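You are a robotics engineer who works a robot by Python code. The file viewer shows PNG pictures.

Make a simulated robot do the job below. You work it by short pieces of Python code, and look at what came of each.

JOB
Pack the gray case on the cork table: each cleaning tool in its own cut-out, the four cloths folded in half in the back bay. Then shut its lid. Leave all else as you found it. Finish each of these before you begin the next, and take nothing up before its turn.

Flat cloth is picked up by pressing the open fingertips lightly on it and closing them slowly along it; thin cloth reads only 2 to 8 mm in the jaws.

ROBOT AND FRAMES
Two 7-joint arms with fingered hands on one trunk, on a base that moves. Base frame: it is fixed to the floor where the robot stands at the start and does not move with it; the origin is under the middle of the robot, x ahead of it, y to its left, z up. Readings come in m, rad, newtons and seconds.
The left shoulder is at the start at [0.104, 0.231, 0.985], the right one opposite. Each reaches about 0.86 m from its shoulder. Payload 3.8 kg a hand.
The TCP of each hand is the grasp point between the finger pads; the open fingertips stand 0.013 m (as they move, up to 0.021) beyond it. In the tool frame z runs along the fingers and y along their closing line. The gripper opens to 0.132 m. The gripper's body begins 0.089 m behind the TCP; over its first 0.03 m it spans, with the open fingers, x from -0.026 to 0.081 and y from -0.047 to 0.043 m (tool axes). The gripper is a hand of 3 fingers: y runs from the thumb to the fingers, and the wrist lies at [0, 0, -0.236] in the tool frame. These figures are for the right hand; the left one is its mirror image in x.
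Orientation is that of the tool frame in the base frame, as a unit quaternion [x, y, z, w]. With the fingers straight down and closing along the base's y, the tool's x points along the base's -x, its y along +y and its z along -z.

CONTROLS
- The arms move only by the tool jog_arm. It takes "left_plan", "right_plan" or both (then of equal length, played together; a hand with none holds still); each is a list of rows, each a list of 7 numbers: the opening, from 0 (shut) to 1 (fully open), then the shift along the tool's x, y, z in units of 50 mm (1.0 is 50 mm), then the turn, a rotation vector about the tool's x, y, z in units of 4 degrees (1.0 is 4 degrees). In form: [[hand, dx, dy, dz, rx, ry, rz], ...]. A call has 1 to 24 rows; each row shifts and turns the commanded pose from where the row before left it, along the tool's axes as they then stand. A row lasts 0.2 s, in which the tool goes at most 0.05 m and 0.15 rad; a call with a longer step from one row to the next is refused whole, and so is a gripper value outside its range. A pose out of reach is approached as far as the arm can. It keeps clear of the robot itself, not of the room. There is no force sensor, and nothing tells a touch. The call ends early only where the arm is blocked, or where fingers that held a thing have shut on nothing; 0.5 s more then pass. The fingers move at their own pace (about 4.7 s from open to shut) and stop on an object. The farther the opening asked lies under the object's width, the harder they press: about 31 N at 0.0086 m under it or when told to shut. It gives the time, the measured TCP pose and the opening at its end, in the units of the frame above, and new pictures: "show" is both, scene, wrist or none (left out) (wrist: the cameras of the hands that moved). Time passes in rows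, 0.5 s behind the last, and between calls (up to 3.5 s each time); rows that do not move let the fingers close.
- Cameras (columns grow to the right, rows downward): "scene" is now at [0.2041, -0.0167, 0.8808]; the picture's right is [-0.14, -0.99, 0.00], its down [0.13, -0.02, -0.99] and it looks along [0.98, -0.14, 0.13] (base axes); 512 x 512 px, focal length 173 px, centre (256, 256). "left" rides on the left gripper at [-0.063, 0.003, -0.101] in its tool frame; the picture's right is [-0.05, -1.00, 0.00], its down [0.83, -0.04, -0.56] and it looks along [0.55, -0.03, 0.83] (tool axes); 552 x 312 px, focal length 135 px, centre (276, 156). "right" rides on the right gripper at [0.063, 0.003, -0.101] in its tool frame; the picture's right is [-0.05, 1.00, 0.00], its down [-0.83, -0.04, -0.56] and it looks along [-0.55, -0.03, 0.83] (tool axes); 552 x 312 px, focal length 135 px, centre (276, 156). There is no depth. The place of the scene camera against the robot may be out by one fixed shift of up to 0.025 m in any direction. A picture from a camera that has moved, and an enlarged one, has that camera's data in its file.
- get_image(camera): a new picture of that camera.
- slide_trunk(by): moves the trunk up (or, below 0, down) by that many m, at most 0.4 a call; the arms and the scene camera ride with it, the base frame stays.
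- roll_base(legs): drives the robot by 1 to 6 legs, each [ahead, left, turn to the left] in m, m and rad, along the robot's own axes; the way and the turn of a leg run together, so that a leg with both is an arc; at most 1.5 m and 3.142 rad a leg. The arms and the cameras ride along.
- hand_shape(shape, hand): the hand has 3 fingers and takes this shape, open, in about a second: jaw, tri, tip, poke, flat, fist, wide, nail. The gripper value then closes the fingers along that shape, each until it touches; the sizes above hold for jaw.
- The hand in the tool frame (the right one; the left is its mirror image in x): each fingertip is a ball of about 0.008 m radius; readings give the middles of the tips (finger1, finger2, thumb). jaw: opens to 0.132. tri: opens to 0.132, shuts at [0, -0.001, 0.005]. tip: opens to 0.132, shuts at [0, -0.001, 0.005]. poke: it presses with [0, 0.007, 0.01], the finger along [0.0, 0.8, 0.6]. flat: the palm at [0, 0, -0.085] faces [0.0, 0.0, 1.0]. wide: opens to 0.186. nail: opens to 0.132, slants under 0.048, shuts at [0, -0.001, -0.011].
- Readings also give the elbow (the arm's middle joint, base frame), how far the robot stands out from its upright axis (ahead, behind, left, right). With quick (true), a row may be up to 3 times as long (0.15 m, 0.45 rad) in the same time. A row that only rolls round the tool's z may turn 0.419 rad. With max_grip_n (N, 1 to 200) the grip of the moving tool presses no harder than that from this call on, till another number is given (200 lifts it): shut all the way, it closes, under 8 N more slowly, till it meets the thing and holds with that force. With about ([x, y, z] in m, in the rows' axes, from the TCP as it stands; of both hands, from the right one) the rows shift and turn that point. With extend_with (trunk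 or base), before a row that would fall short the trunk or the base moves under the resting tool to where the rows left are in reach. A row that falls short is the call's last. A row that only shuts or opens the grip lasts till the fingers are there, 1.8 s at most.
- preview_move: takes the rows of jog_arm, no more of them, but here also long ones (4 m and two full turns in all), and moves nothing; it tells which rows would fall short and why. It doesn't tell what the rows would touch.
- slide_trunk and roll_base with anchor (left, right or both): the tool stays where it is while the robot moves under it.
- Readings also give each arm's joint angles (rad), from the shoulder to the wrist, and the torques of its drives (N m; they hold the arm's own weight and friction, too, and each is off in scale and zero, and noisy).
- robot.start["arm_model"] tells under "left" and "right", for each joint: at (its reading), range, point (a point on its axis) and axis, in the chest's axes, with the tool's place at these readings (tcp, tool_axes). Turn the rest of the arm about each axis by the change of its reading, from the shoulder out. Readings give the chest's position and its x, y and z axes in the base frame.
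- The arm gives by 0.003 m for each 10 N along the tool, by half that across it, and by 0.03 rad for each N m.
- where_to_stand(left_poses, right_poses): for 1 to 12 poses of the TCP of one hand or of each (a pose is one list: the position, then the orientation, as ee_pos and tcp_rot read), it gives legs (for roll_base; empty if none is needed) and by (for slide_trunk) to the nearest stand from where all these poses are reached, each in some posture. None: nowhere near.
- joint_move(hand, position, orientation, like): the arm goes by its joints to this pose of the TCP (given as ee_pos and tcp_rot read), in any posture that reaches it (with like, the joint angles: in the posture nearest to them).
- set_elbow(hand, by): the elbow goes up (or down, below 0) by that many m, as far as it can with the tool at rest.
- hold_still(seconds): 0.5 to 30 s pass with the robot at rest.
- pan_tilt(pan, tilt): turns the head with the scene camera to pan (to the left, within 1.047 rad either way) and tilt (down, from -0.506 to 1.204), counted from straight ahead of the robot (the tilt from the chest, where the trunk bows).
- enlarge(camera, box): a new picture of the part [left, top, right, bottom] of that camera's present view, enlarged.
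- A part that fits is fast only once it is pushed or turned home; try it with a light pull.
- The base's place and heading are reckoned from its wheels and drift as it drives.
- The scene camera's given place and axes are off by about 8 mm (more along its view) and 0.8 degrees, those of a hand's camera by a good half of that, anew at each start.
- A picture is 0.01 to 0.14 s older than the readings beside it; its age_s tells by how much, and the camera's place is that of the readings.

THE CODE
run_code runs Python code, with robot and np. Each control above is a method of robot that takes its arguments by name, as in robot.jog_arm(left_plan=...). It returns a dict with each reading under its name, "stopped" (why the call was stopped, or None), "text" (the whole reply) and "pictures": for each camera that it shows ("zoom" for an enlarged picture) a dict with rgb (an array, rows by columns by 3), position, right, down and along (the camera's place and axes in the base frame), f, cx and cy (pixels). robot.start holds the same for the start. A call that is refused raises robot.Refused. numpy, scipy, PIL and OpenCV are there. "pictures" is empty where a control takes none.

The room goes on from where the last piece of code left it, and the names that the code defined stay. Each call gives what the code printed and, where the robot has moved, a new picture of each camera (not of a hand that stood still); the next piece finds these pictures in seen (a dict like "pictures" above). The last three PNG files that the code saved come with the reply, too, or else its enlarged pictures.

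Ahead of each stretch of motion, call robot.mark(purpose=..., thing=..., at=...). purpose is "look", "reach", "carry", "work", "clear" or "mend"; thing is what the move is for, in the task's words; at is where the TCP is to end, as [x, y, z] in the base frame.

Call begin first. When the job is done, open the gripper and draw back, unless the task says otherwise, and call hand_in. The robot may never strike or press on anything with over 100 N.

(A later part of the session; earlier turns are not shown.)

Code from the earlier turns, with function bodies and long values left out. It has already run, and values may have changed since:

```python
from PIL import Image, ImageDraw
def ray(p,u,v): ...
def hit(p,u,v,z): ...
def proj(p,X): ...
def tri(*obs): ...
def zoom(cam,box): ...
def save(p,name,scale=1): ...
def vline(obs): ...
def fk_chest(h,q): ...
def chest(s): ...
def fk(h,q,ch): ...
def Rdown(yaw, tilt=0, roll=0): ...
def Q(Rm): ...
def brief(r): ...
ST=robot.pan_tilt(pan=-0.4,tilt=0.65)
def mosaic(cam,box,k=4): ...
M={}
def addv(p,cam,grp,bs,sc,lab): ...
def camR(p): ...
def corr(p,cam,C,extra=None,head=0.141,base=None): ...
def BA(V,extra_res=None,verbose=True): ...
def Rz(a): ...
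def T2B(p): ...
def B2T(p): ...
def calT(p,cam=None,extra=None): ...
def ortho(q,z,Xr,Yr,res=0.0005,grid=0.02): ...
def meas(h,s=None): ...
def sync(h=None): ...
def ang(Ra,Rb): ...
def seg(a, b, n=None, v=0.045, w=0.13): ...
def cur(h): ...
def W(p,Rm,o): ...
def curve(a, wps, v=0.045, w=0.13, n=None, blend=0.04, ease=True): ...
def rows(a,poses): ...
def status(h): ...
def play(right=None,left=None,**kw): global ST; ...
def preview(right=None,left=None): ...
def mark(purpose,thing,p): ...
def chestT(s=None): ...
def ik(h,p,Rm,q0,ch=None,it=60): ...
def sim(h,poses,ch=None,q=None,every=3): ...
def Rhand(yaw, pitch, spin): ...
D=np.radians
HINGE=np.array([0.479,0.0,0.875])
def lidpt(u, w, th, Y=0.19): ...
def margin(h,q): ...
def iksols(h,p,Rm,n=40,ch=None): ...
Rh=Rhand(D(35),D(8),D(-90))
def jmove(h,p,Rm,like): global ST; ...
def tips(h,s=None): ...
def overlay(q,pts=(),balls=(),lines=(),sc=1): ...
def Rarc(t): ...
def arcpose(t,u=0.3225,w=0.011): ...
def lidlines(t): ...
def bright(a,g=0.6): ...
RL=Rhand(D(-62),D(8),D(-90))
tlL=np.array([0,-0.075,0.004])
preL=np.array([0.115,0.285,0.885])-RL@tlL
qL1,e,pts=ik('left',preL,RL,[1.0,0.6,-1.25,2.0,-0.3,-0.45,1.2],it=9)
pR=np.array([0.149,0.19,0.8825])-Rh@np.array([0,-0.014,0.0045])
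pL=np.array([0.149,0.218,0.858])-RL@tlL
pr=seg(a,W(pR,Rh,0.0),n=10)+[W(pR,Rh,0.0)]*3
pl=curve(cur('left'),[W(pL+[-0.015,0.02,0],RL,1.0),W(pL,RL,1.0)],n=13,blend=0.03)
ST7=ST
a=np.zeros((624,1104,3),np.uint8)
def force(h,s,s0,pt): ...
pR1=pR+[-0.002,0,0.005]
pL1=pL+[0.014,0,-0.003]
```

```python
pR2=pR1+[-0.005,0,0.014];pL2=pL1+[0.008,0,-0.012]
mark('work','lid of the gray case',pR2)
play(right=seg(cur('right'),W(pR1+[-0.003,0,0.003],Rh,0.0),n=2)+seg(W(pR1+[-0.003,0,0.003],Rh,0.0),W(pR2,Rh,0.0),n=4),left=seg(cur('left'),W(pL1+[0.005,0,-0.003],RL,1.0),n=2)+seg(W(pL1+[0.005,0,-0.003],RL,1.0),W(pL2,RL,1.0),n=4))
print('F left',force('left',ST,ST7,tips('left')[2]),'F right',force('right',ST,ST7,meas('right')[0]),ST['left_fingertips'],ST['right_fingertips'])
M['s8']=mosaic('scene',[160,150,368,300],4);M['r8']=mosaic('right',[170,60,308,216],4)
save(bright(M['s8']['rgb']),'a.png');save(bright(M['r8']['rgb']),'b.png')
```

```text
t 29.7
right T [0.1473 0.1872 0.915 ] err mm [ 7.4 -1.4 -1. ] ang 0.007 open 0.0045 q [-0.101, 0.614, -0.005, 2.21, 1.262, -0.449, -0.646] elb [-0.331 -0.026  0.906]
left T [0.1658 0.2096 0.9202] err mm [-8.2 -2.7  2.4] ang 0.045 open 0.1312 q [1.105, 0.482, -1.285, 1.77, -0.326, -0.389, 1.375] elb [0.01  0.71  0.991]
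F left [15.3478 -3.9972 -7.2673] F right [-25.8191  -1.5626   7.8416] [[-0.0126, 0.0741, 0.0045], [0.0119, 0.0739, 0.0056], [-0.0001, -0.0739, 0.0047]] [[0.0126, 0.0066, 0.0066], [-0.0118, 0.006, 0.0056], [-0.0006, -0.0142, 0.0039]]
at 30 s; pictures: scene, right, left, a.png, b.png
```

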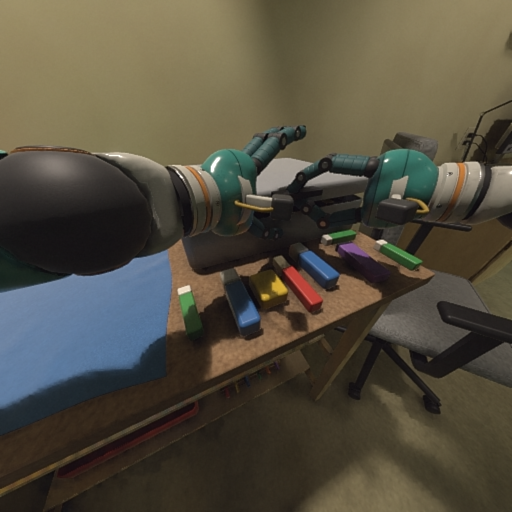

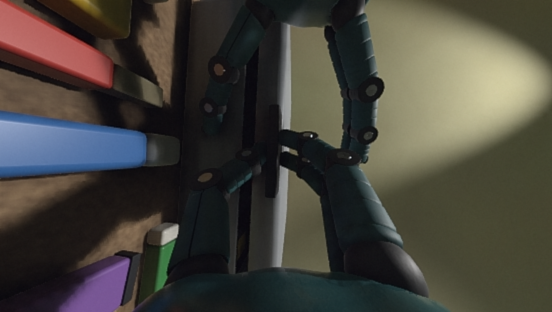

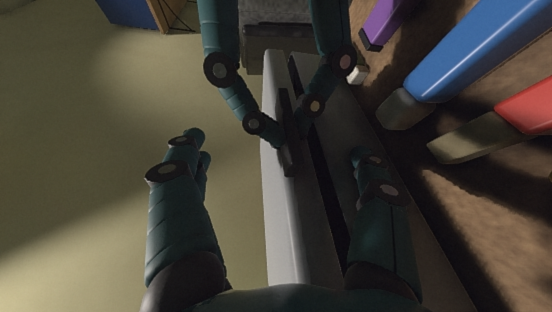

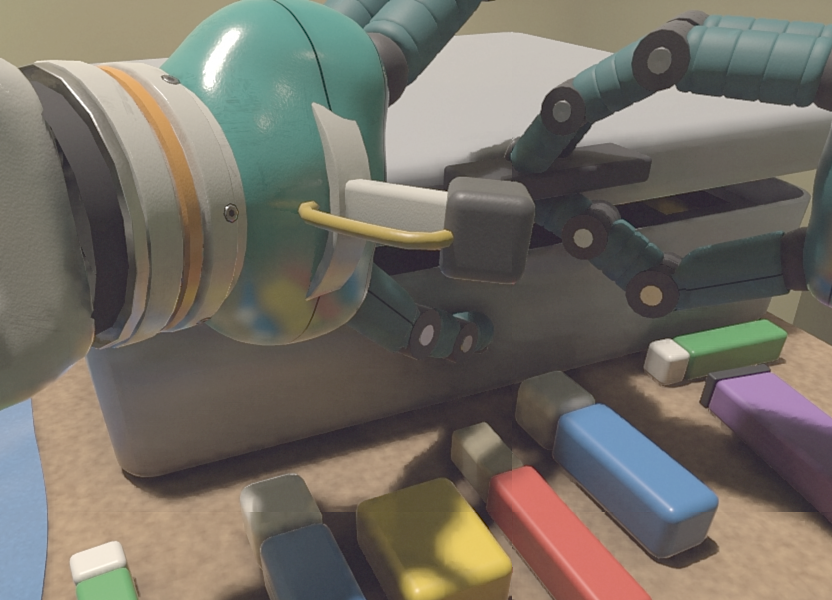

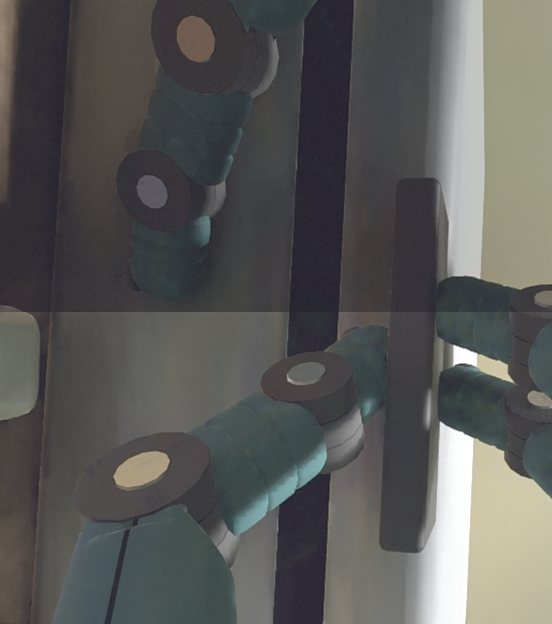

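```python
parkL=W([0.12,0.63,1.03],Rhand(0,D(90),D(-90)),0.5)
a=cur('left')
pl=[a]*3+curve(a,[W(pL+[-0.012,0.012,0.005],RL,1.0),W(pL+[-0.05,0.12,0.04],RL,0.5),parkL],blend=0.05)
print(len(pl));sim('left',pl,every=2)
HINGE[0]=0.480;off=np.array([0.001,0,0.002])
def arcpose(t,u=0.3235,w=0.011,ty=-0.042,o=0.5): return W(lidpt(u,w,t)-off-Rarc(t)@np.array([0,ty,0.0045]),Rarc(t),o)
pr=seg(cur('right'),W(pR2+[0.014,-0.001,0],Rh,0.0),n=3);pr+=[pr[-1]]*3
n=len(pl)-len(pr)
for i in range(n): pr.append(arcpose(D(3+17*((i+1)/n)**2),ty=max(-0.042,-0.014-0.0028*(i+1))))
for x in pr: print(x[0])
preview(right=pr,left=pl)
```

```text
21
0 [0.174 0.212 0.918] e 0.0000 [ 1.08  0.47 -1.26  1.75 -0.38 -0.38  1.36] elb [0.01 0.71 0.98] wr [0.06 0.42 0.95]
2 [0.174 0.212 0.918] e 0.0000 [ 1.08  0.47 -1.26  1.75 -0.37 -0.38  1.36] elb [0.01 0.71 0.98] wr [0.06 0.42 0.95]
4 [0.131 0.249 0.946] e 0.0000 [ 1.07  0.61 -1.29  2.02 -0.33 -0.51  1.33] elb [-0.    0.75  1.  ] wr [0.02 0.46 0.98]
6 [0.104 0.329 0.971] e 0.0000 [ 1.01  0.89 -1.26  2.28 -0.3  -0.52  1.34] elb [-0.03  0.83  1.03] wr [-0.01  0.53  1.01]
8 [0.105 0.378 0.982] e 0.0000 [ 1.16  1.05 -1.29  2.45  0.03 -0.72  1.38] elb [-0.02  0.86  1.09] wr [-0.02  0.56  1.06]
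10 [0.107 0.422 0.99 ] e 0.0113 [ 1.34  1.18 -1.3   2.51  0.41 -0.85  1.4 ] elb [-0.02  0.87  1.15] wr [-0.01  0.58  1.11]
11 [0.109 0.444 0.994] e 0.0167 [ 1.42  1.24 -1.29  2.51  0.61 -0.88  1.39] elb [-0.03  0.88  1.18] wr [-0.01  0.58  1.14]
12 [0.11  0.466 0.998] e 0.0114 [ 1.5   1.29 -1.29  2.51  0.83 -0.92  1.36] elb [-0.04  0.88  1.21] wr [-0.    0.59  1.16]
14 [0.113 0.51  1.007] e 0.0000 [ 1.64  1.36 -1.29  2.46  1.23 -1.01  1.26] elb [-0.05  0.89  1.24] wr [0.01 0.6  1.2 ]
16 [0.115 0.553 1.015] e 0.0000 [ 1.73  1.39 -1.3   2.34  1.54 -1.17  1.16] elb [-0.05  0.89  1.26] wr [0.05 0.61 1.23]
18 [0.118 0.597 1.024] e 0.0000 [ 1.79  1.38 -1.33  2.18  1.75 -1.37  1.1 ] elb [-0.05  0.88  1.27] wr [0.09 0.62 1.26]
20 [0.12 0.63 1.03] e 0.0000 [ 1.83  1.36 -1.38  2.04  1.85 -1.52  1.07] elb [-0.05  0.88  1.27] wr [0.12 0.63 1.27]
[0.1446 0.1882 0.916 ]
[0.1493 0.1879 0.916 ]
[0.1539 0.1876 0.916 ]
[0.1539 0.1876 0.916 ]
[0.1539 0.1876 0.916 ]
[0.1539 0.1876 0.916 ]
[0.1548 0.1888 0.9186]
[0.1553 0.189  0.9227]
[0.1558 0.1892 0.9275]
[0.1564 0.1895 0.9333]
[0.1572 0.1897 0.9399]
[0.1581 0.1899 0.9473]
[0.1592 0.1901 0.9556]
[0.1605 0.1903 0.9647]
[0.1622 0.1906 0.9746]
[0.1641 0.1908 0.9853]
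[0.1662 0.1908 0.994 ]
[0.1687 0.1908 1.0035]
[0.1718 0.1908 1.0137]
[0.1755 0.1908 1.0246]
[0.1799 0.1908 1.0362]
every row is in reach
left fingertips at the last pose, as now bent (base frame): [[0.725, 0.182, 1.025], [0.721, 0.206, 1.026], [0.577, 0.173, 1.027]]
right fingertips at the last pose, as now bent (base frame): [[0.769, -0.229, 1.043], [0.785, -0.248, 1.042], [0.774, -0.242, 1.023]]
at 30 s; pictures: scene
```

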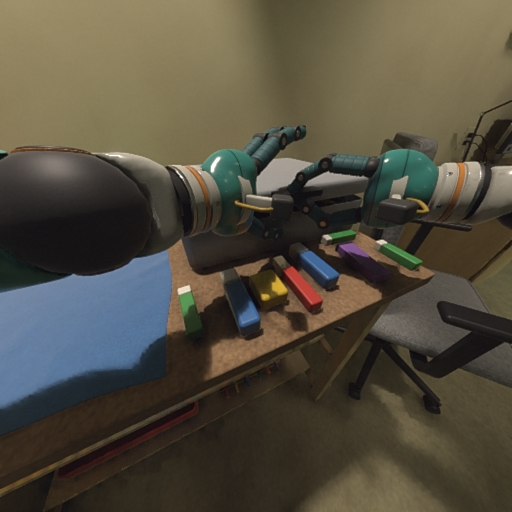

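```python
def handpts(h,o):
    sx=1 if h=='right' else -1;g=0.008+0.066*o;k=0.046+0.02*o
    P=[([x,g,0.005],0.009) for x in(0.012,-0.012)]+[([0,-g-0.001,0.004],0.009)]
    P+=[([x,(g+k)/2+0.002,-0.012],0.011) for x in(0.013,-0.013)]+[([0,-(g+k)/2-0.002,-0.012],0.012)]
    P+=[([x,k,-0.037],0.012) for x in(0.015,-0.015)]+[([0,-k,-0.037],0.013)]
    P+=[([0,y,-0.105],0.03) for y in(0.018,-0.018)]+[([0,0,-0.15],0.036),([0,0,-0.2],0.045),([0,0,-0.236],0.055),([sx*0.066,0.003,-0.106],0.018)]
    return np.array([p for p,r in P]),np.array([r for p,r in P])
def boxd(P,lo,hi):
    d=np.maximum(np.array(lo)-P,P-np.array(hi));return np.linalg.norm(np.maximum(d,0),axis=-1)+np.minimum(d.max(-1),0)
def clear(h,pose,th):
    P,r=handpts(h,pose[2]);P=pose[0]+P@pose[1].T
    base=(boxd(P,[HINGE[0]-0.311,0.007,0.8],[HINGE[0],0.374,0.875])-r).min()
    dx,dz=P[:,0]-HINGE[0],P[:,2]-HINGE[2];U=np.stack([-dx*np.cos(th)+dz*np.sin(th),P[:,1],dx*np.sin(th)+dz*np.cos(th)],1)
    lid=(np.minimum(boxd(U,[0,0.007,0],[0.311,0.374,0.03]),boxd(U,[0.311,0.15,0.02],[0.336,0.23,0.03]))-r).min()
    return round(float(base),3),round(float(lid),3)
def hh(a,b):
    P,r=handpts('left',a[2]);P=a[0]+P@a[1].T;Q_,s=handpts('right',b[2]);Q_=b[0]+Q_@b[1].T
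    return round(float((np.linalg.norm(P[:,None]-Q_[None],axis=-1)-r[:,None]-s[None]).min()),3)
parkL=W([0.24,0.57,1.02],Rhand(0,D(90),D(-90)),0.5)
a=cur('left')
pl=[a]*3+curve(a,[W(pL+[-0.015,0.02,0.008],RL,1.0),W([0.118,0.32,0.975],Rhand(D(-66),D(28),D(-90)),0.5),W([0.15,0.47,1.01],Rhand(D(-45),D(66),D(-90)),0.5),parkL],blend=0.04)
print(len(pl));sim('left',pl,every=2)
pr=seg(cur('right'),W(pR2+[0.014,-0.001,0],Rh,0.0),n=3);pr+=[pr[-1]]*3;ths=[3]*6
n=len(pl)-len(pr)
for i in range(n): ths.append(3+17*((i+1)/n)**2);pr.append(arcpose(D(ths[-1]),ty=max(-0.042,-0.014-0.0028*(i+1))))
print([(clear('left',(x[0],x[1],1.0),D(t)),hh((x[0],x[1],1.0),y)) for x,y,t in zip(pl,pr,ths)])
preview(right=pr,left=pl)
```

```text
21
0 [0.174 0.212 0.918] e 0.0000 [ 1.08  0.47 -1.26  1.75 -0.38 -0.38  1.36] elb [0.01 0.71 0.98] wr [0.06 0.42 0.95]
2 [0.174 0.212 0.918] e 0.0000 [ 1.08  0.47 -1.26  1.75 -0.37 -0.38  1.36] elb [0.01 0.71 0.98] wr [0.06 0.42 0.95]
4 [0.134 0.248 0.947] e 0.0000 [ 1.16  0.63 -1.34  2.03 -0.22 -0.55  1.33] elb [0.02 0.75 1.02] wr [0.03 0.45 0.99]
6 [0.12  0.309 0.971] e 0.0000 [ 1.5   0.89 -1.51  2.23  0.22 -0.56  1.28] elb [0.04 0.79 1.15] wr [0.03 0.5  1.07]
8 [0.127 0.361 0.985] e 0.0000 [ 1.81  1.02 -1.67  2.29  0.63 -0.57  1.21] elb [0.03 0.8  1.24] wr [0.04 0.52 1.13]
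10 [0.137 0.411 0.996] e 0.0000 [ 2.07  1.08 -1.83  2.27  1.11 -0.59  1.02] elb [0.01 0.8  1.31] wr [0.05 0.53 1.18]
12 [0.148 0.46  1.008] e 0.0000 [ 2.19  1.11 -1.87  2.18  1.55 -0.76  0.75] elb [-0.01  0.8   1.34] wr [0.08 0.54 1.22]
14 [0.171 0.493 1.012] e 0.0000 [ 2.17  1.1  -1.82  2.04  1.72 -0.93  0.74] elb [-0.01  0.8   1.33] wr [0.11 0.54 1.24]
16 [0.196 0.521 1.015] e 0.0000 [ 2.13  1.07 -1.79  1.87  1.84 -1.09  0.77] elb [0.   0.79 1.32] wr [0.15 0.55 1.25]
18 [0.221 0.549 1.018] e 0.0000 [ 2.09  1.03 -1.76  1.67  1.93 -1.25  0.82] elb [0.01 0.78 1.31] wr [0.2  0.56 1.25]
20 [0.24 0.57 1.02] e 0.0000 [ 2.05  0.98 -1.74  1.49  1.98 -1.38  0.85] elb [0.02 0.77 1.3 ] wr [0.24 0.57 1.26]
[((-0.011, 0.017), 0.034), ((-0.011, 0.017), 0.031), ((-0.011, 0.017), 0.029), ((0.006, 0.028), 0.031), ((0.031, 0.036), 0.047), ((0.043, 0.042), 0.068), ((0.057, 0.052), 0.08), ((0.066, 0.057), 0.096), ((0.076, 0.063), 0.111), ((0.094, 0.078), 0.127), ((0.117, 0.099), 0.144), ((0.142, 0.093), 0.163), ((0.155, 0.091), 0.184), ((0.158, 0.094), 0.205), ((0.162, 0.099), 0.226), ((0.168, 0.108), 0.248), ((0.177, 0.121), 0.252), ((0.188, 0.136), 0.257), ((0.2, 0.153), 0.265), ((0.214, 0.164), 0.276), ((0.222, 0.162), 0.281)]
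every row is in reach
left fingertips at the last pose, as now bent (base frame): [[0.852, 0.14, 1.015], [0.849, 0.164, 1.015], [0.704, 0.131, 1.016]]
right fingertips at the last pose, as now bent (base frame): [[0.769, -0.229, 1.043], [0.785, -0.248, 1.042], [0.774, -0.242, 1.023]]
at 30 s; pictures: scene
```

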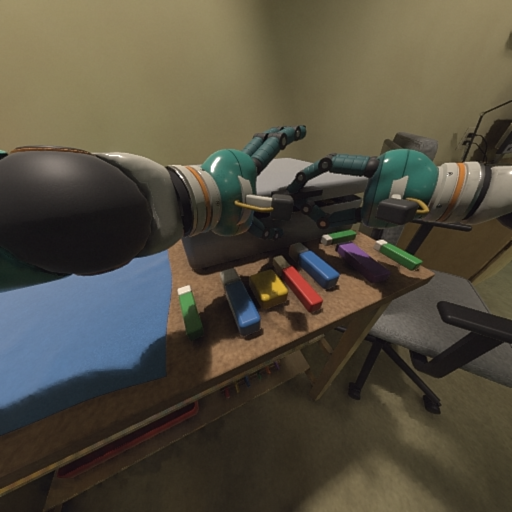

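```python
mark('work','lid of the gray case',pr[-1][0])
play(right=pr,left=pl)
print(ST['right_fingertips'],ST['right_joint torques'])
M['s9']=mosaic('scene',[128,64,384,320],4);s9=calT(M['s9'])
save(bright(overlay(s9,balls=tips('right'),lines=lidlines(D(20))+lidlines(0)[:2]),0.8),'a.png')
```

```text
t 34.3
right T [0.1802 0.1903 1.0371] err mm [ 0.3 -0.5  0.9] ang 0.006 open 0.0656 q [0.166, 0.651, 0.176, 2.36, 1.054, -0.799, -0.159] elb [-0.243 -0.037  0.906]
left T [0.2404 0.5695 1.0197] err mm [ 0.4 -0.5 -0.3] ang 0.004 open 0.0659 q [2.248, 0.925, -2.054, 1.485, 2.187, -1.222, 0.75] elb [0.016 0.747 1.343]
[[0.0118, 0.0414, 0.0054], [-0.0122, 0.041, 0.0054], [0.0002, -0.0423, 0.0036]] [7.32, 5.27, 5.09, 4.74, 0.31, 1.38, 0.16]
at 34 s; pictures: scene, right, left, a.png
```

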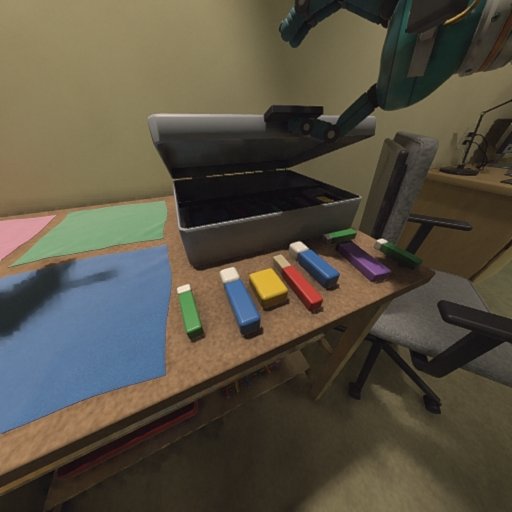

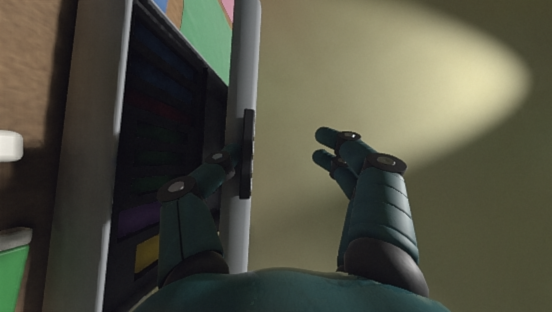

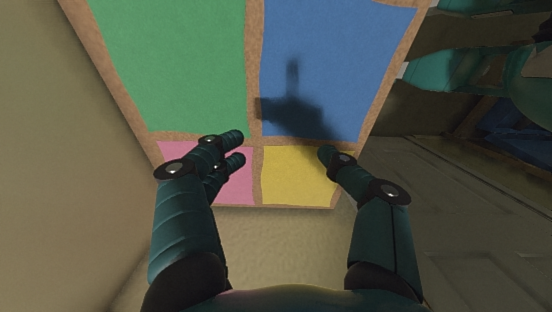

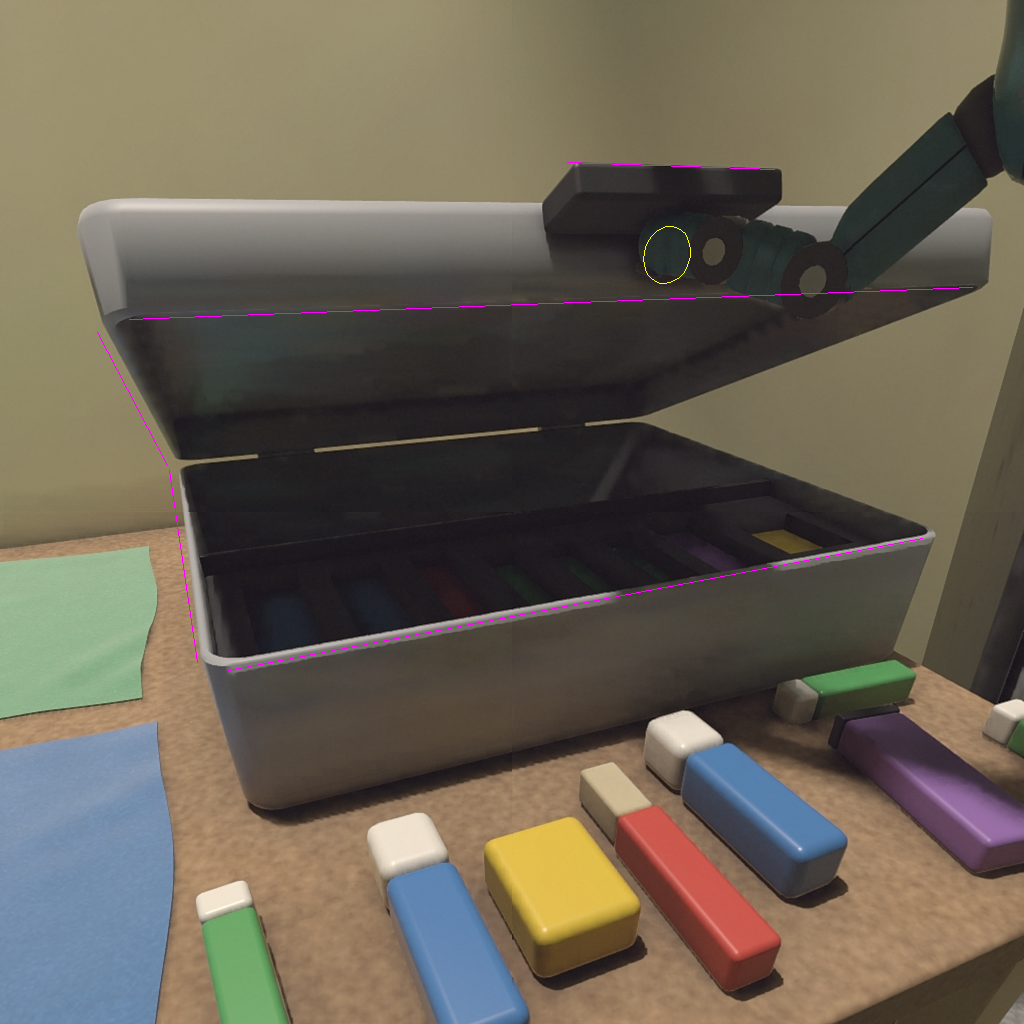

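```python
pr=[arcpose(D(t)) for t in (23,28,35,42,49,56,63,69,74,77,79)]
sim('right',pr,every=5)
mark('work','lid of the gray case',pr[-1][0])
play(right=pr)
print(ST['right_fingertips'],ST['right_joint torques'])
M['r10']=mosaic('right',[130,60,406,216],4);r10=calT(M['r10'])
save(bright(overlay(r10,balls=tips('right'),lines=lidlines(D(79))),0.8),'a.png')
```

```text
0 [0.187 0.191 1.052] e 0.0000 [ 0.22  0.65  0.18  2.38  0.99 -0.86 -0.07] elb [-0.23 -0.04  0.91] wr [-0.01  0.06  1.09]
5 [0.314 0.193 1.189] e 0.0000 [ 0.94  0.77  0.01  2.06  0.75 -1.31  0.34] elb [-0.03 -0.02  1.02] wr [0.1  0.11 1.26]
10 [0.439 0.192 1.233] e 0.0000 [ 1.35  0.71 -0.2   1.5   0.63 -1.27  0.31] elb [0.04 0.04 1.11] wr [0.22 0.15 1.32]
t 36.9
right T [0.4393 0.1922 1.2344] err mm [ 0.2 -0.2  1. ] ang 0.004 open 0.0662 q [1.339, 0.667, -0.157, 1.489, 0.604, -1.292, 0.279] elb [0.043 0.045 1.105]
[[0.0118, 0.0414, 0.0054], [-0.0122, 0.041, 0.0054], [0.0002, -0.0423, 0.0036]] [23.97, 5.2, 4.88, 3.25, -0.37, 0.9, 0.19]
at 37 s; pictures: scene, right, a.png
```

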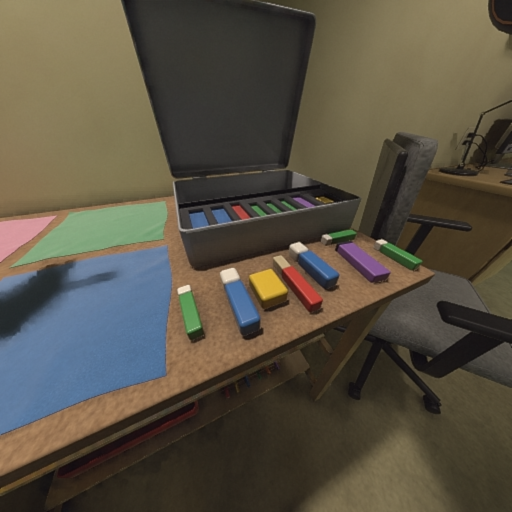

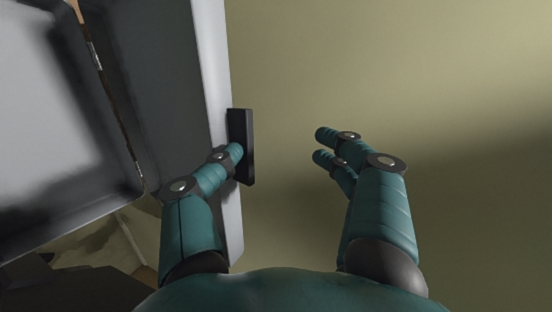

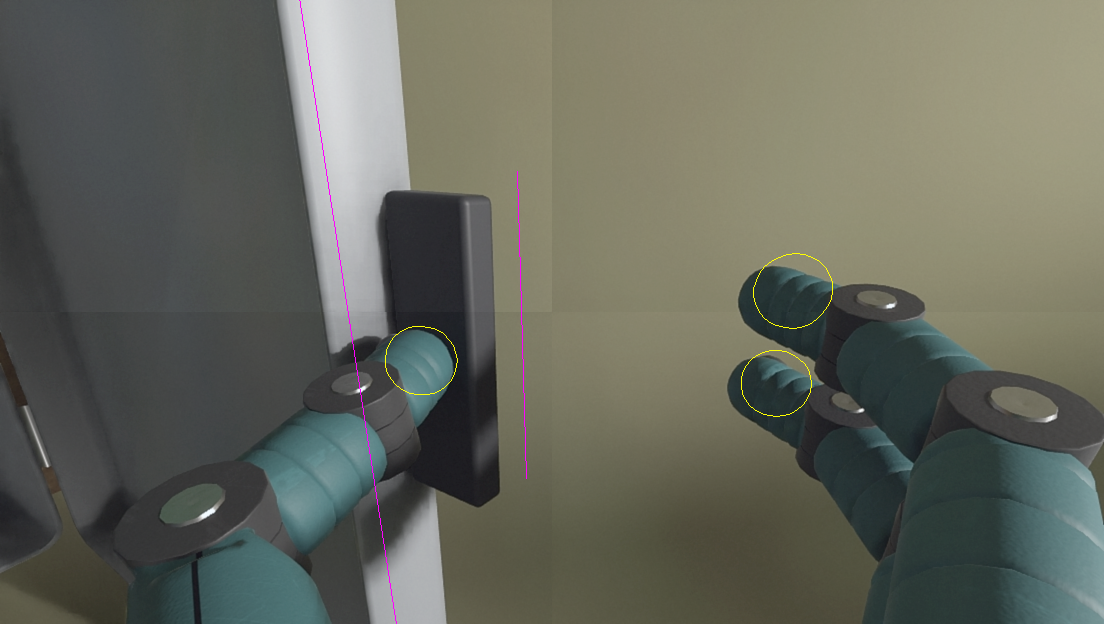

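```python
pr=[arcpose(D(t)) for t in (81,83.5,86,88.5,91,93,94)]
mark('work','lid of the gray case',pr[-1][0])
play(right=pr)
print(ST['right_fingertips'],ST['right_joint torques'])
M['r11']=mosaic('right',[130,60,406,216],4);r11=calT(M['r11'])
save(bright(overlay(r11,balls=tips('right'),lines=lidlines(D(94))),0.8),'a.png')
s=calT(robot.get_image(camera='scene')['pictures']['scene'],'scene')
save(overlay(s,lines=[[lidpt(0.0,0,D(t),0.37),lidpt(0.311,0,D(t),0.37),lidpt(0.311,0,D(t),0.004),lidpt(0.,0,D(t),0.004)] for t in (94,104)],sc=2),'b.png')
```

```text
t 38.5
right T [0.5257 0.1918 1.236 ] err mm [0.3 0.  0.9] ang 0.003 open 0.0662 q [1.588, 0.564, -0.227, 0.935, 0.548, -1.089, 0.161] elb [0.07  0.1   1.168]
[[0.0118, 0.0414, 0.0054], [-0.0122, 0.041, 0.0054], [0.0002, -0.0423, 0.0036]] [26.86, 5.37, 3.81, 4.79, -0.03, 0.88, 0.16]
at 39 s; pictures: scene, right, a.png, b.png
```

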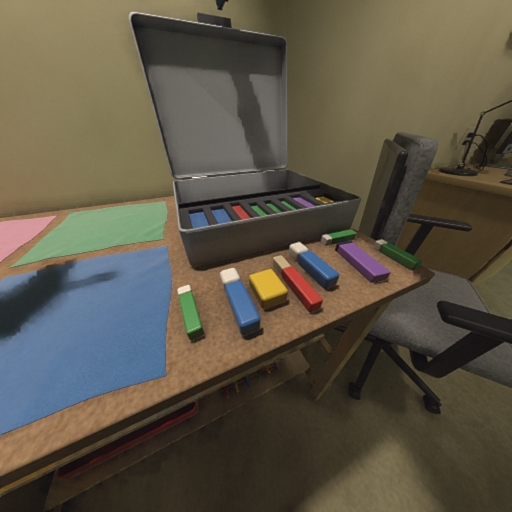

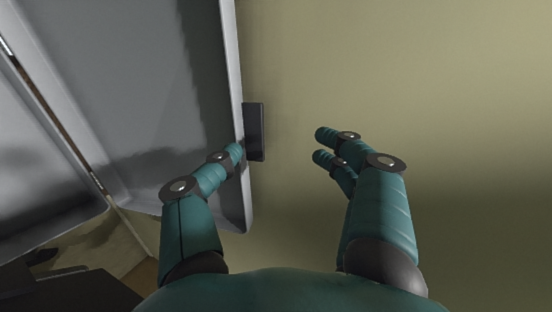

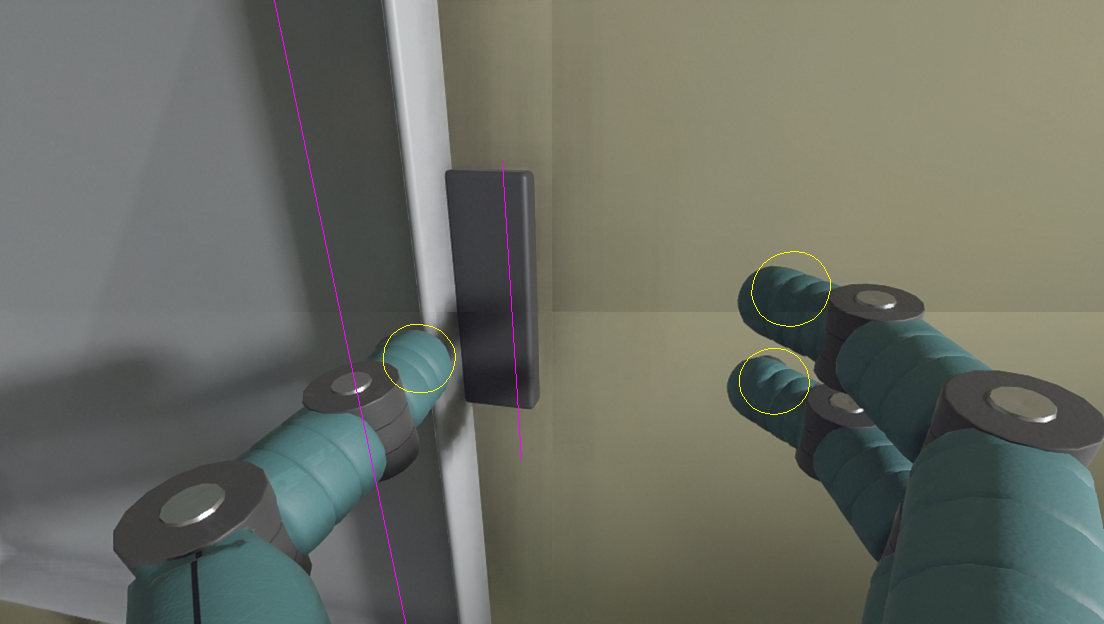

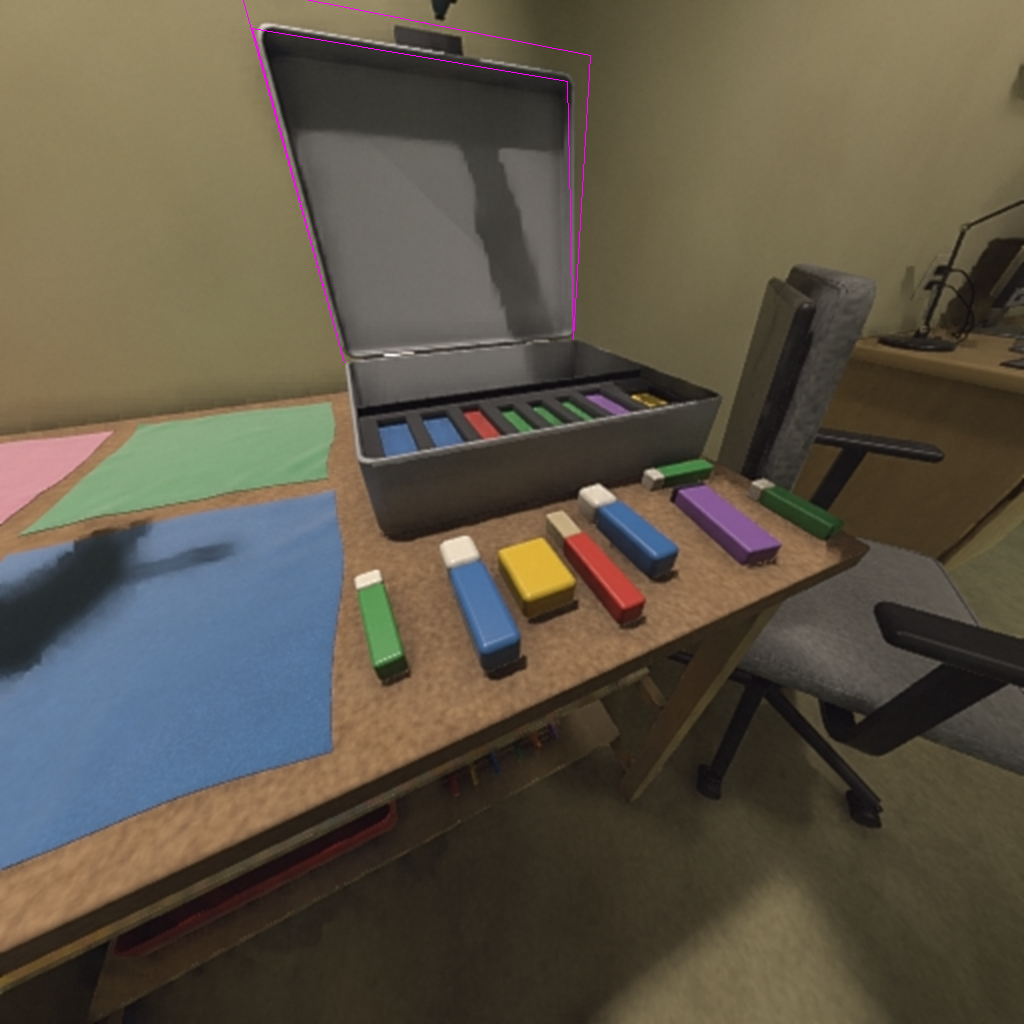

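```python
LID=D(103)
def Rv(yaw=0,tilt=0,roll=0): return Rdown(yaw,tilt,roll)
v1=W([0.17,0.16,1.0],Rv(),0.5)
pr=curve(cur('right'),[W([0.44,0.18,1.2],Rhand(D(8),D(35),D(-75)),0.5),v1],blend=0.1)
print(len(pr),[clear('right',x,LID) for x in pr[:6]]);sim('right',pr,every=2);preview(right=pr)
```

```text
15 [(0.301, 0.048), (0.29, 0.077), (0.279, 0.086), (0.265, 0.1), (0.25, 0.117), (0.235, 0.135)]
0 [0.509 0.189 1.228] e 0.0000 [ 1.55  0.59 -0.24  1.04  0.57 -1.17  0.15] elb [0.07 0.09 1.16] wr [0.3  0.16 1.33]
2 [0.443 0.181 1.199] e 0.0000 [ 1.44  0.7  -0.26  1.33  0.69 -1.43  0.06] elb [0.05 0.05 1.14] wr [0.25 0.15 1.33]
4 [0.393 0.177 1.165] e 0.0000 [ 1.38  0.79 -0.29  1.46  0.88 -1.57 -0.08] elb [0.04 0.02 1.13] wr [0.23 0.13 1.33]
6 [0.346 0.173 1.13 ] e 0.0000 [ 1.34  0.89 -0.34  1.54  1.08 -1.66 -0.21] elb [ 0.02 -0.01  1.13] wr [0.21 0.12 1.32]
8 [0.299 0.17  1.096] e 0.0000 [ 1.32  0.99 -0.45  1.62  1.27 -1.71 -0.32] elb [ 0.   -0.03  1.14] wr [0.2  0.12 1.31]
10 [0.252 0.166 1.061] e 0.0000 [ 1.35  1.1  -0.63  1.69  1.46 -1.7  -0.42] elb [-0.01 -0.05  1.16] wr [0.19 0.13 1.29]
12 [0.205 0.163 1.026] e 0.0000 [ 1.41  1.18 -0.83  1.77  1.59 -1.71 -0.53] elb [-0.02 -0.06  1.18] wr [0.18 0.14 1.26]
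14 [0.17 0.16 1.  ] e 0.0000 [ 1.46  1.21 -0.99  1.84  1.65 -1.71 -0.6 ] elb [-0.02 -0.07  1.19] wr [0.17 0.16 1.24]
every row is in reach
right fingertips at the last pose, as now bent (base frame): [[0.749, -0.237, 0.995], [0.773, -0.233, 0.996], [0.773, -0.317, 0.997]]
at 39 s; pictures: scene
```

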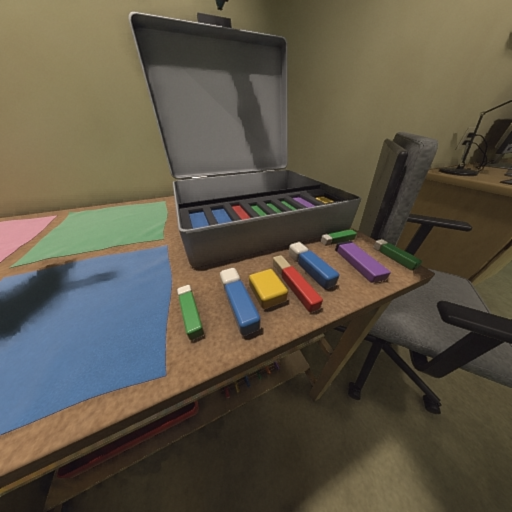

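```python
v1=W([0.235,0.17,1.03],Rv(),0.5)
pr=curve(cur('right'),[W([0.44,0.18,1.2],Rhand(D(8),D(35),D(-75)),0.5),v1],blend=0.1)
mark('reach','cleaning tools',v1[0])
play(right=pr);ST12=ST
M['r12']=mosaic('right',[138,0,414,234],4);r12=calT(M['r12'])
M['s12']=mosaic('scene',[160,150,440,360],6);s12=calT(M['s12'])
save(bright(M['r12']['rgb'],0.8),'a.png');save(bright(M['s12']['rgb'],0.8),'b.png')
```

```text
t 42.0
right T [0.235  0.1686 1.0308] err mm [ 0.  -1.4  0.8] ang 0.006 open 0.0662 q [1.487, 0.988, -0.834, 1.506, 1.513, -1.894, -0.761] elb [ 0.02  -0.016  1.176]
at 42 s; pictures: scene, right, a.png, b.png
```

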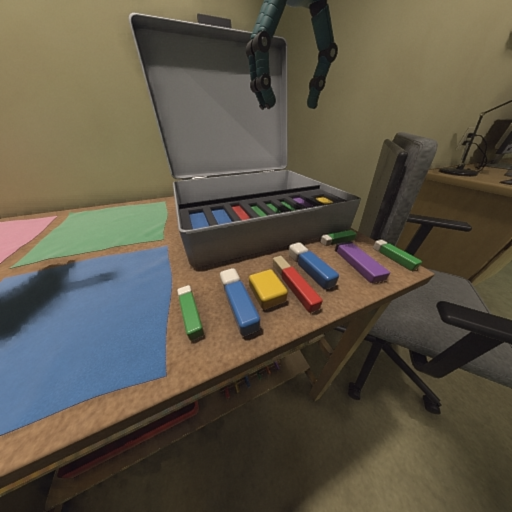

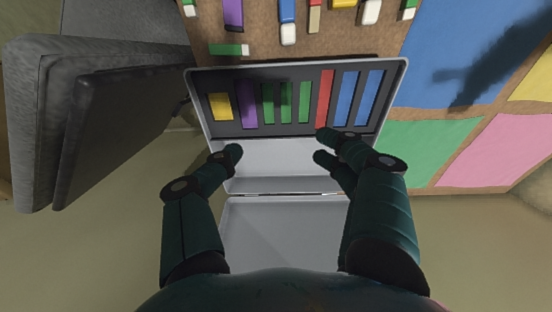

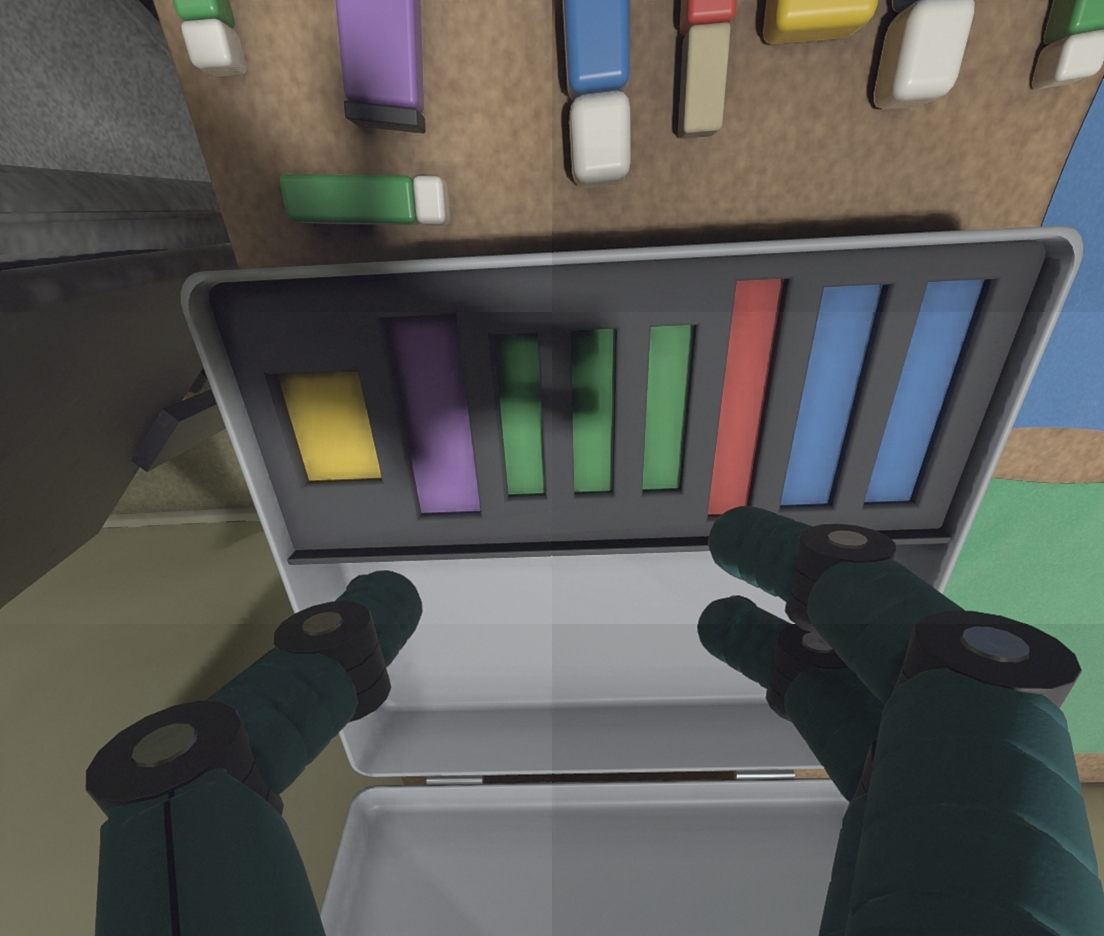

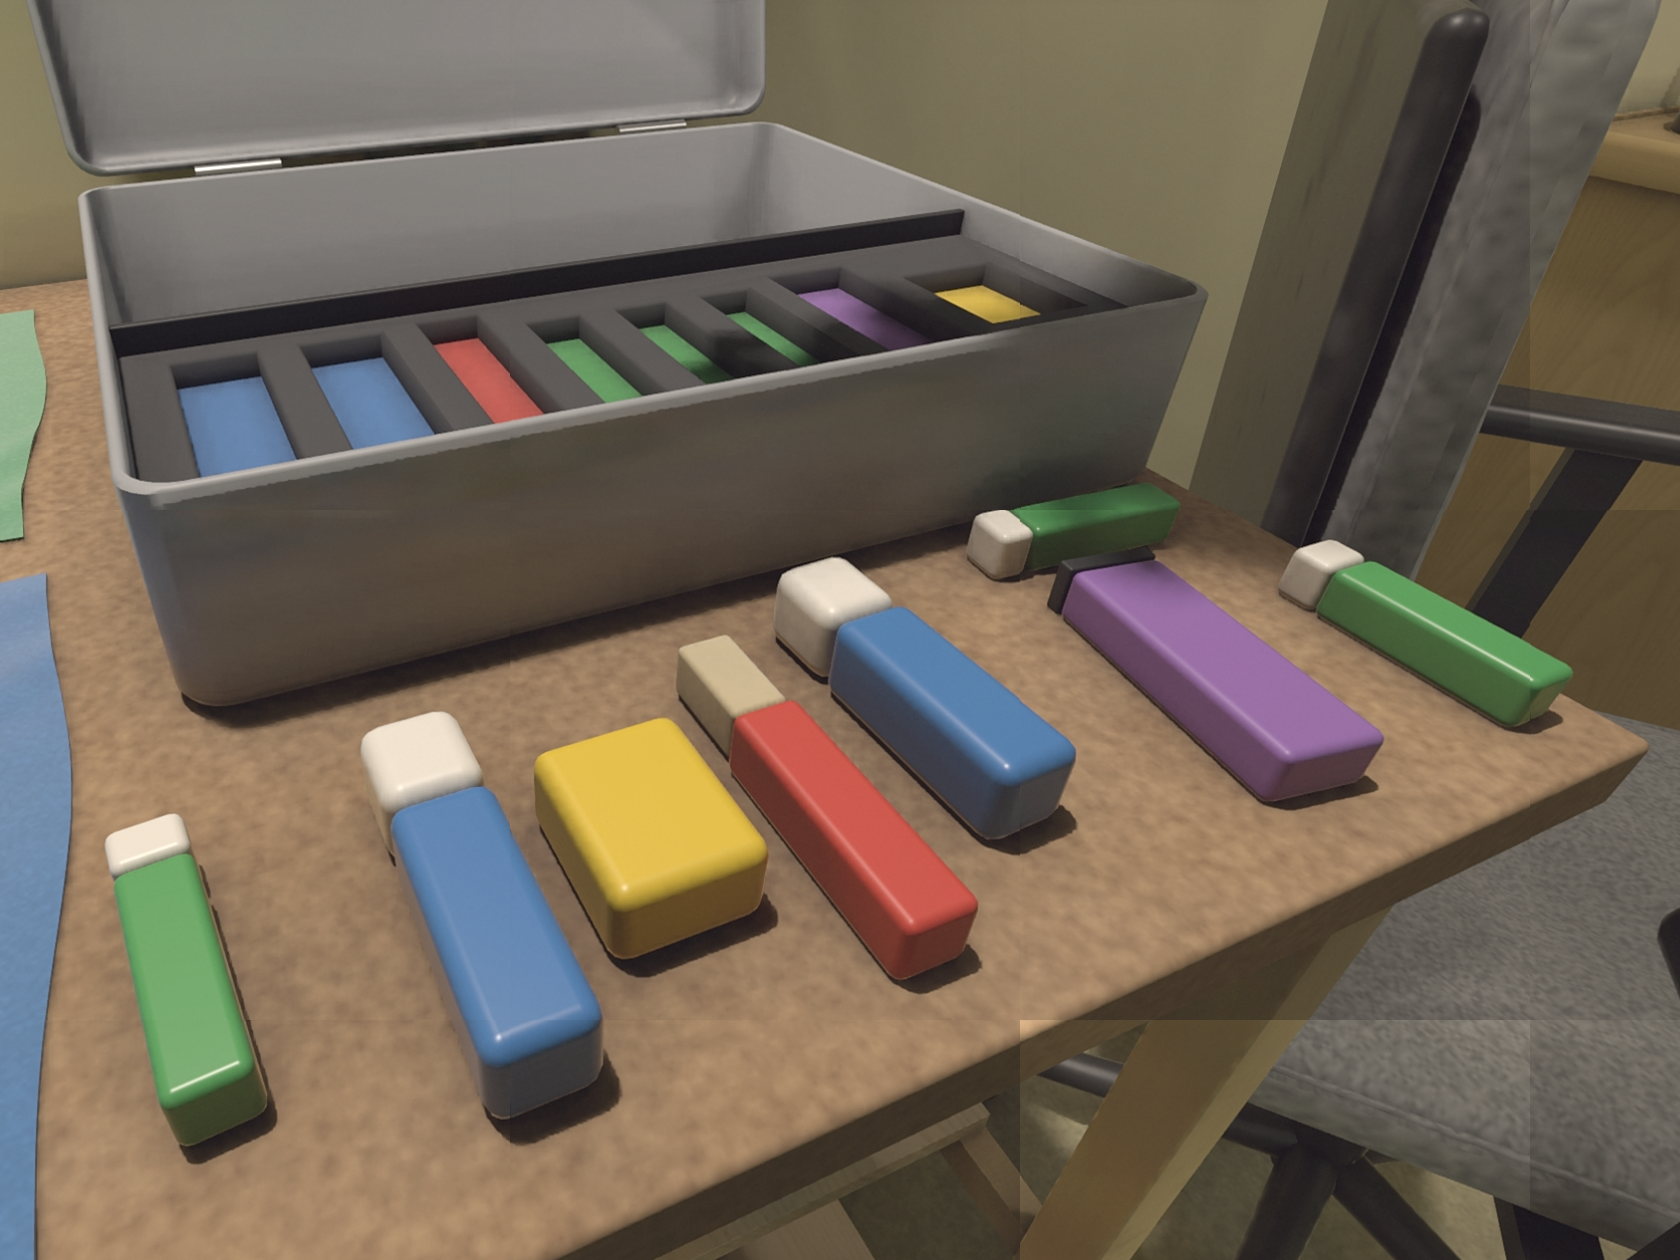

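```python
def crop(q,pts,r=20,sc=5,g=0.6):
    ims=[]
    for k,(u,v) in pts.items():
        u0,v0=int(round(u))-r,int(round(v))-r
        im=Image.fromarray(bright(q['rgb'],g)).crop((u0,v0,u0+2*r,v0+2*r)).resize((2*r*sc,2*r*sc),Image.BICUBIC)
        d=ImageDraw.Draw(im);x,y=(u-u0)*sc,(v-v0)*sc
        d.ellipse([x-2,y-2,x+2,y+2],outline=(255,0,0));d.text((2,2),k,fill=(255,255,0));ims.append(np.array(im))
    n=8
    while len(ims)%n: ims.append(np.zeros_like(ims[0]))
    return np.vstack([np.hstack(ims[i:i+n]) for i in range(0,len(ims),n)])
labS=dict(B1L=(178,388),B1R=(262,376),B2L=(310,368),B2R=(382,358),RL=(431,344),RR=(477,338),G1L=(544,345),G1R=(578,339),G2L=(636,329),G2R=(663,325),G3L=(722,316),G3R=(744,312),PL=(791,294),PR=(838,288),YL=(931,291),YR=(983,285),
 B1Lt=(171,366),B1Rt=(257,352),B2Lt=(299,347),B2Rt=(381,335),G1Lt=(528,325),G1Rt=(581,317),YLt=(904,278),YRt=(986,266),YRn=(1088,303),DivR=(964,210),DivL=(111,326),HLL=(196,169),HLR=(281,163),HRL=(620,129),HRR=(686,123),bBR=(46,574),gFR=(23,538),gBR=(34,310),tFR=(1645,744))
labR=dict(B1L=(911,500),B1R=(865,502),B2L=(829,503),B2R=(781,505),RR=(709,514),G1L=(679,488),G1R=(643,489),G2L=(610,490),G2R=(574,492),G3L=(544,492),G3R=(509,494),PL=(480,511),PR=(421,513),YL=(381,478),YR=(309,480),
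 B1Lt=(919,506),B1Rt=(865,508),B2Lt=(836,509),B2Rt=(780,511),G1Lt=(684,494),G1Rt=(643,495),YLt=(381,484),YRt=(305,487),YRn=(265,374),DivR=(290,561),DivL=(950,541),HLL=(794,775),HLR=(737,776),HRL=(482,781),HRR=(427,782),bBR=(1011,429),gFR=(995,478))
save(crop(M['s12'],labS),'a.png');save(crop(M['r12'],labR),'b.png')
```

```text
at 42 s; pictures: a.png, b.png
```

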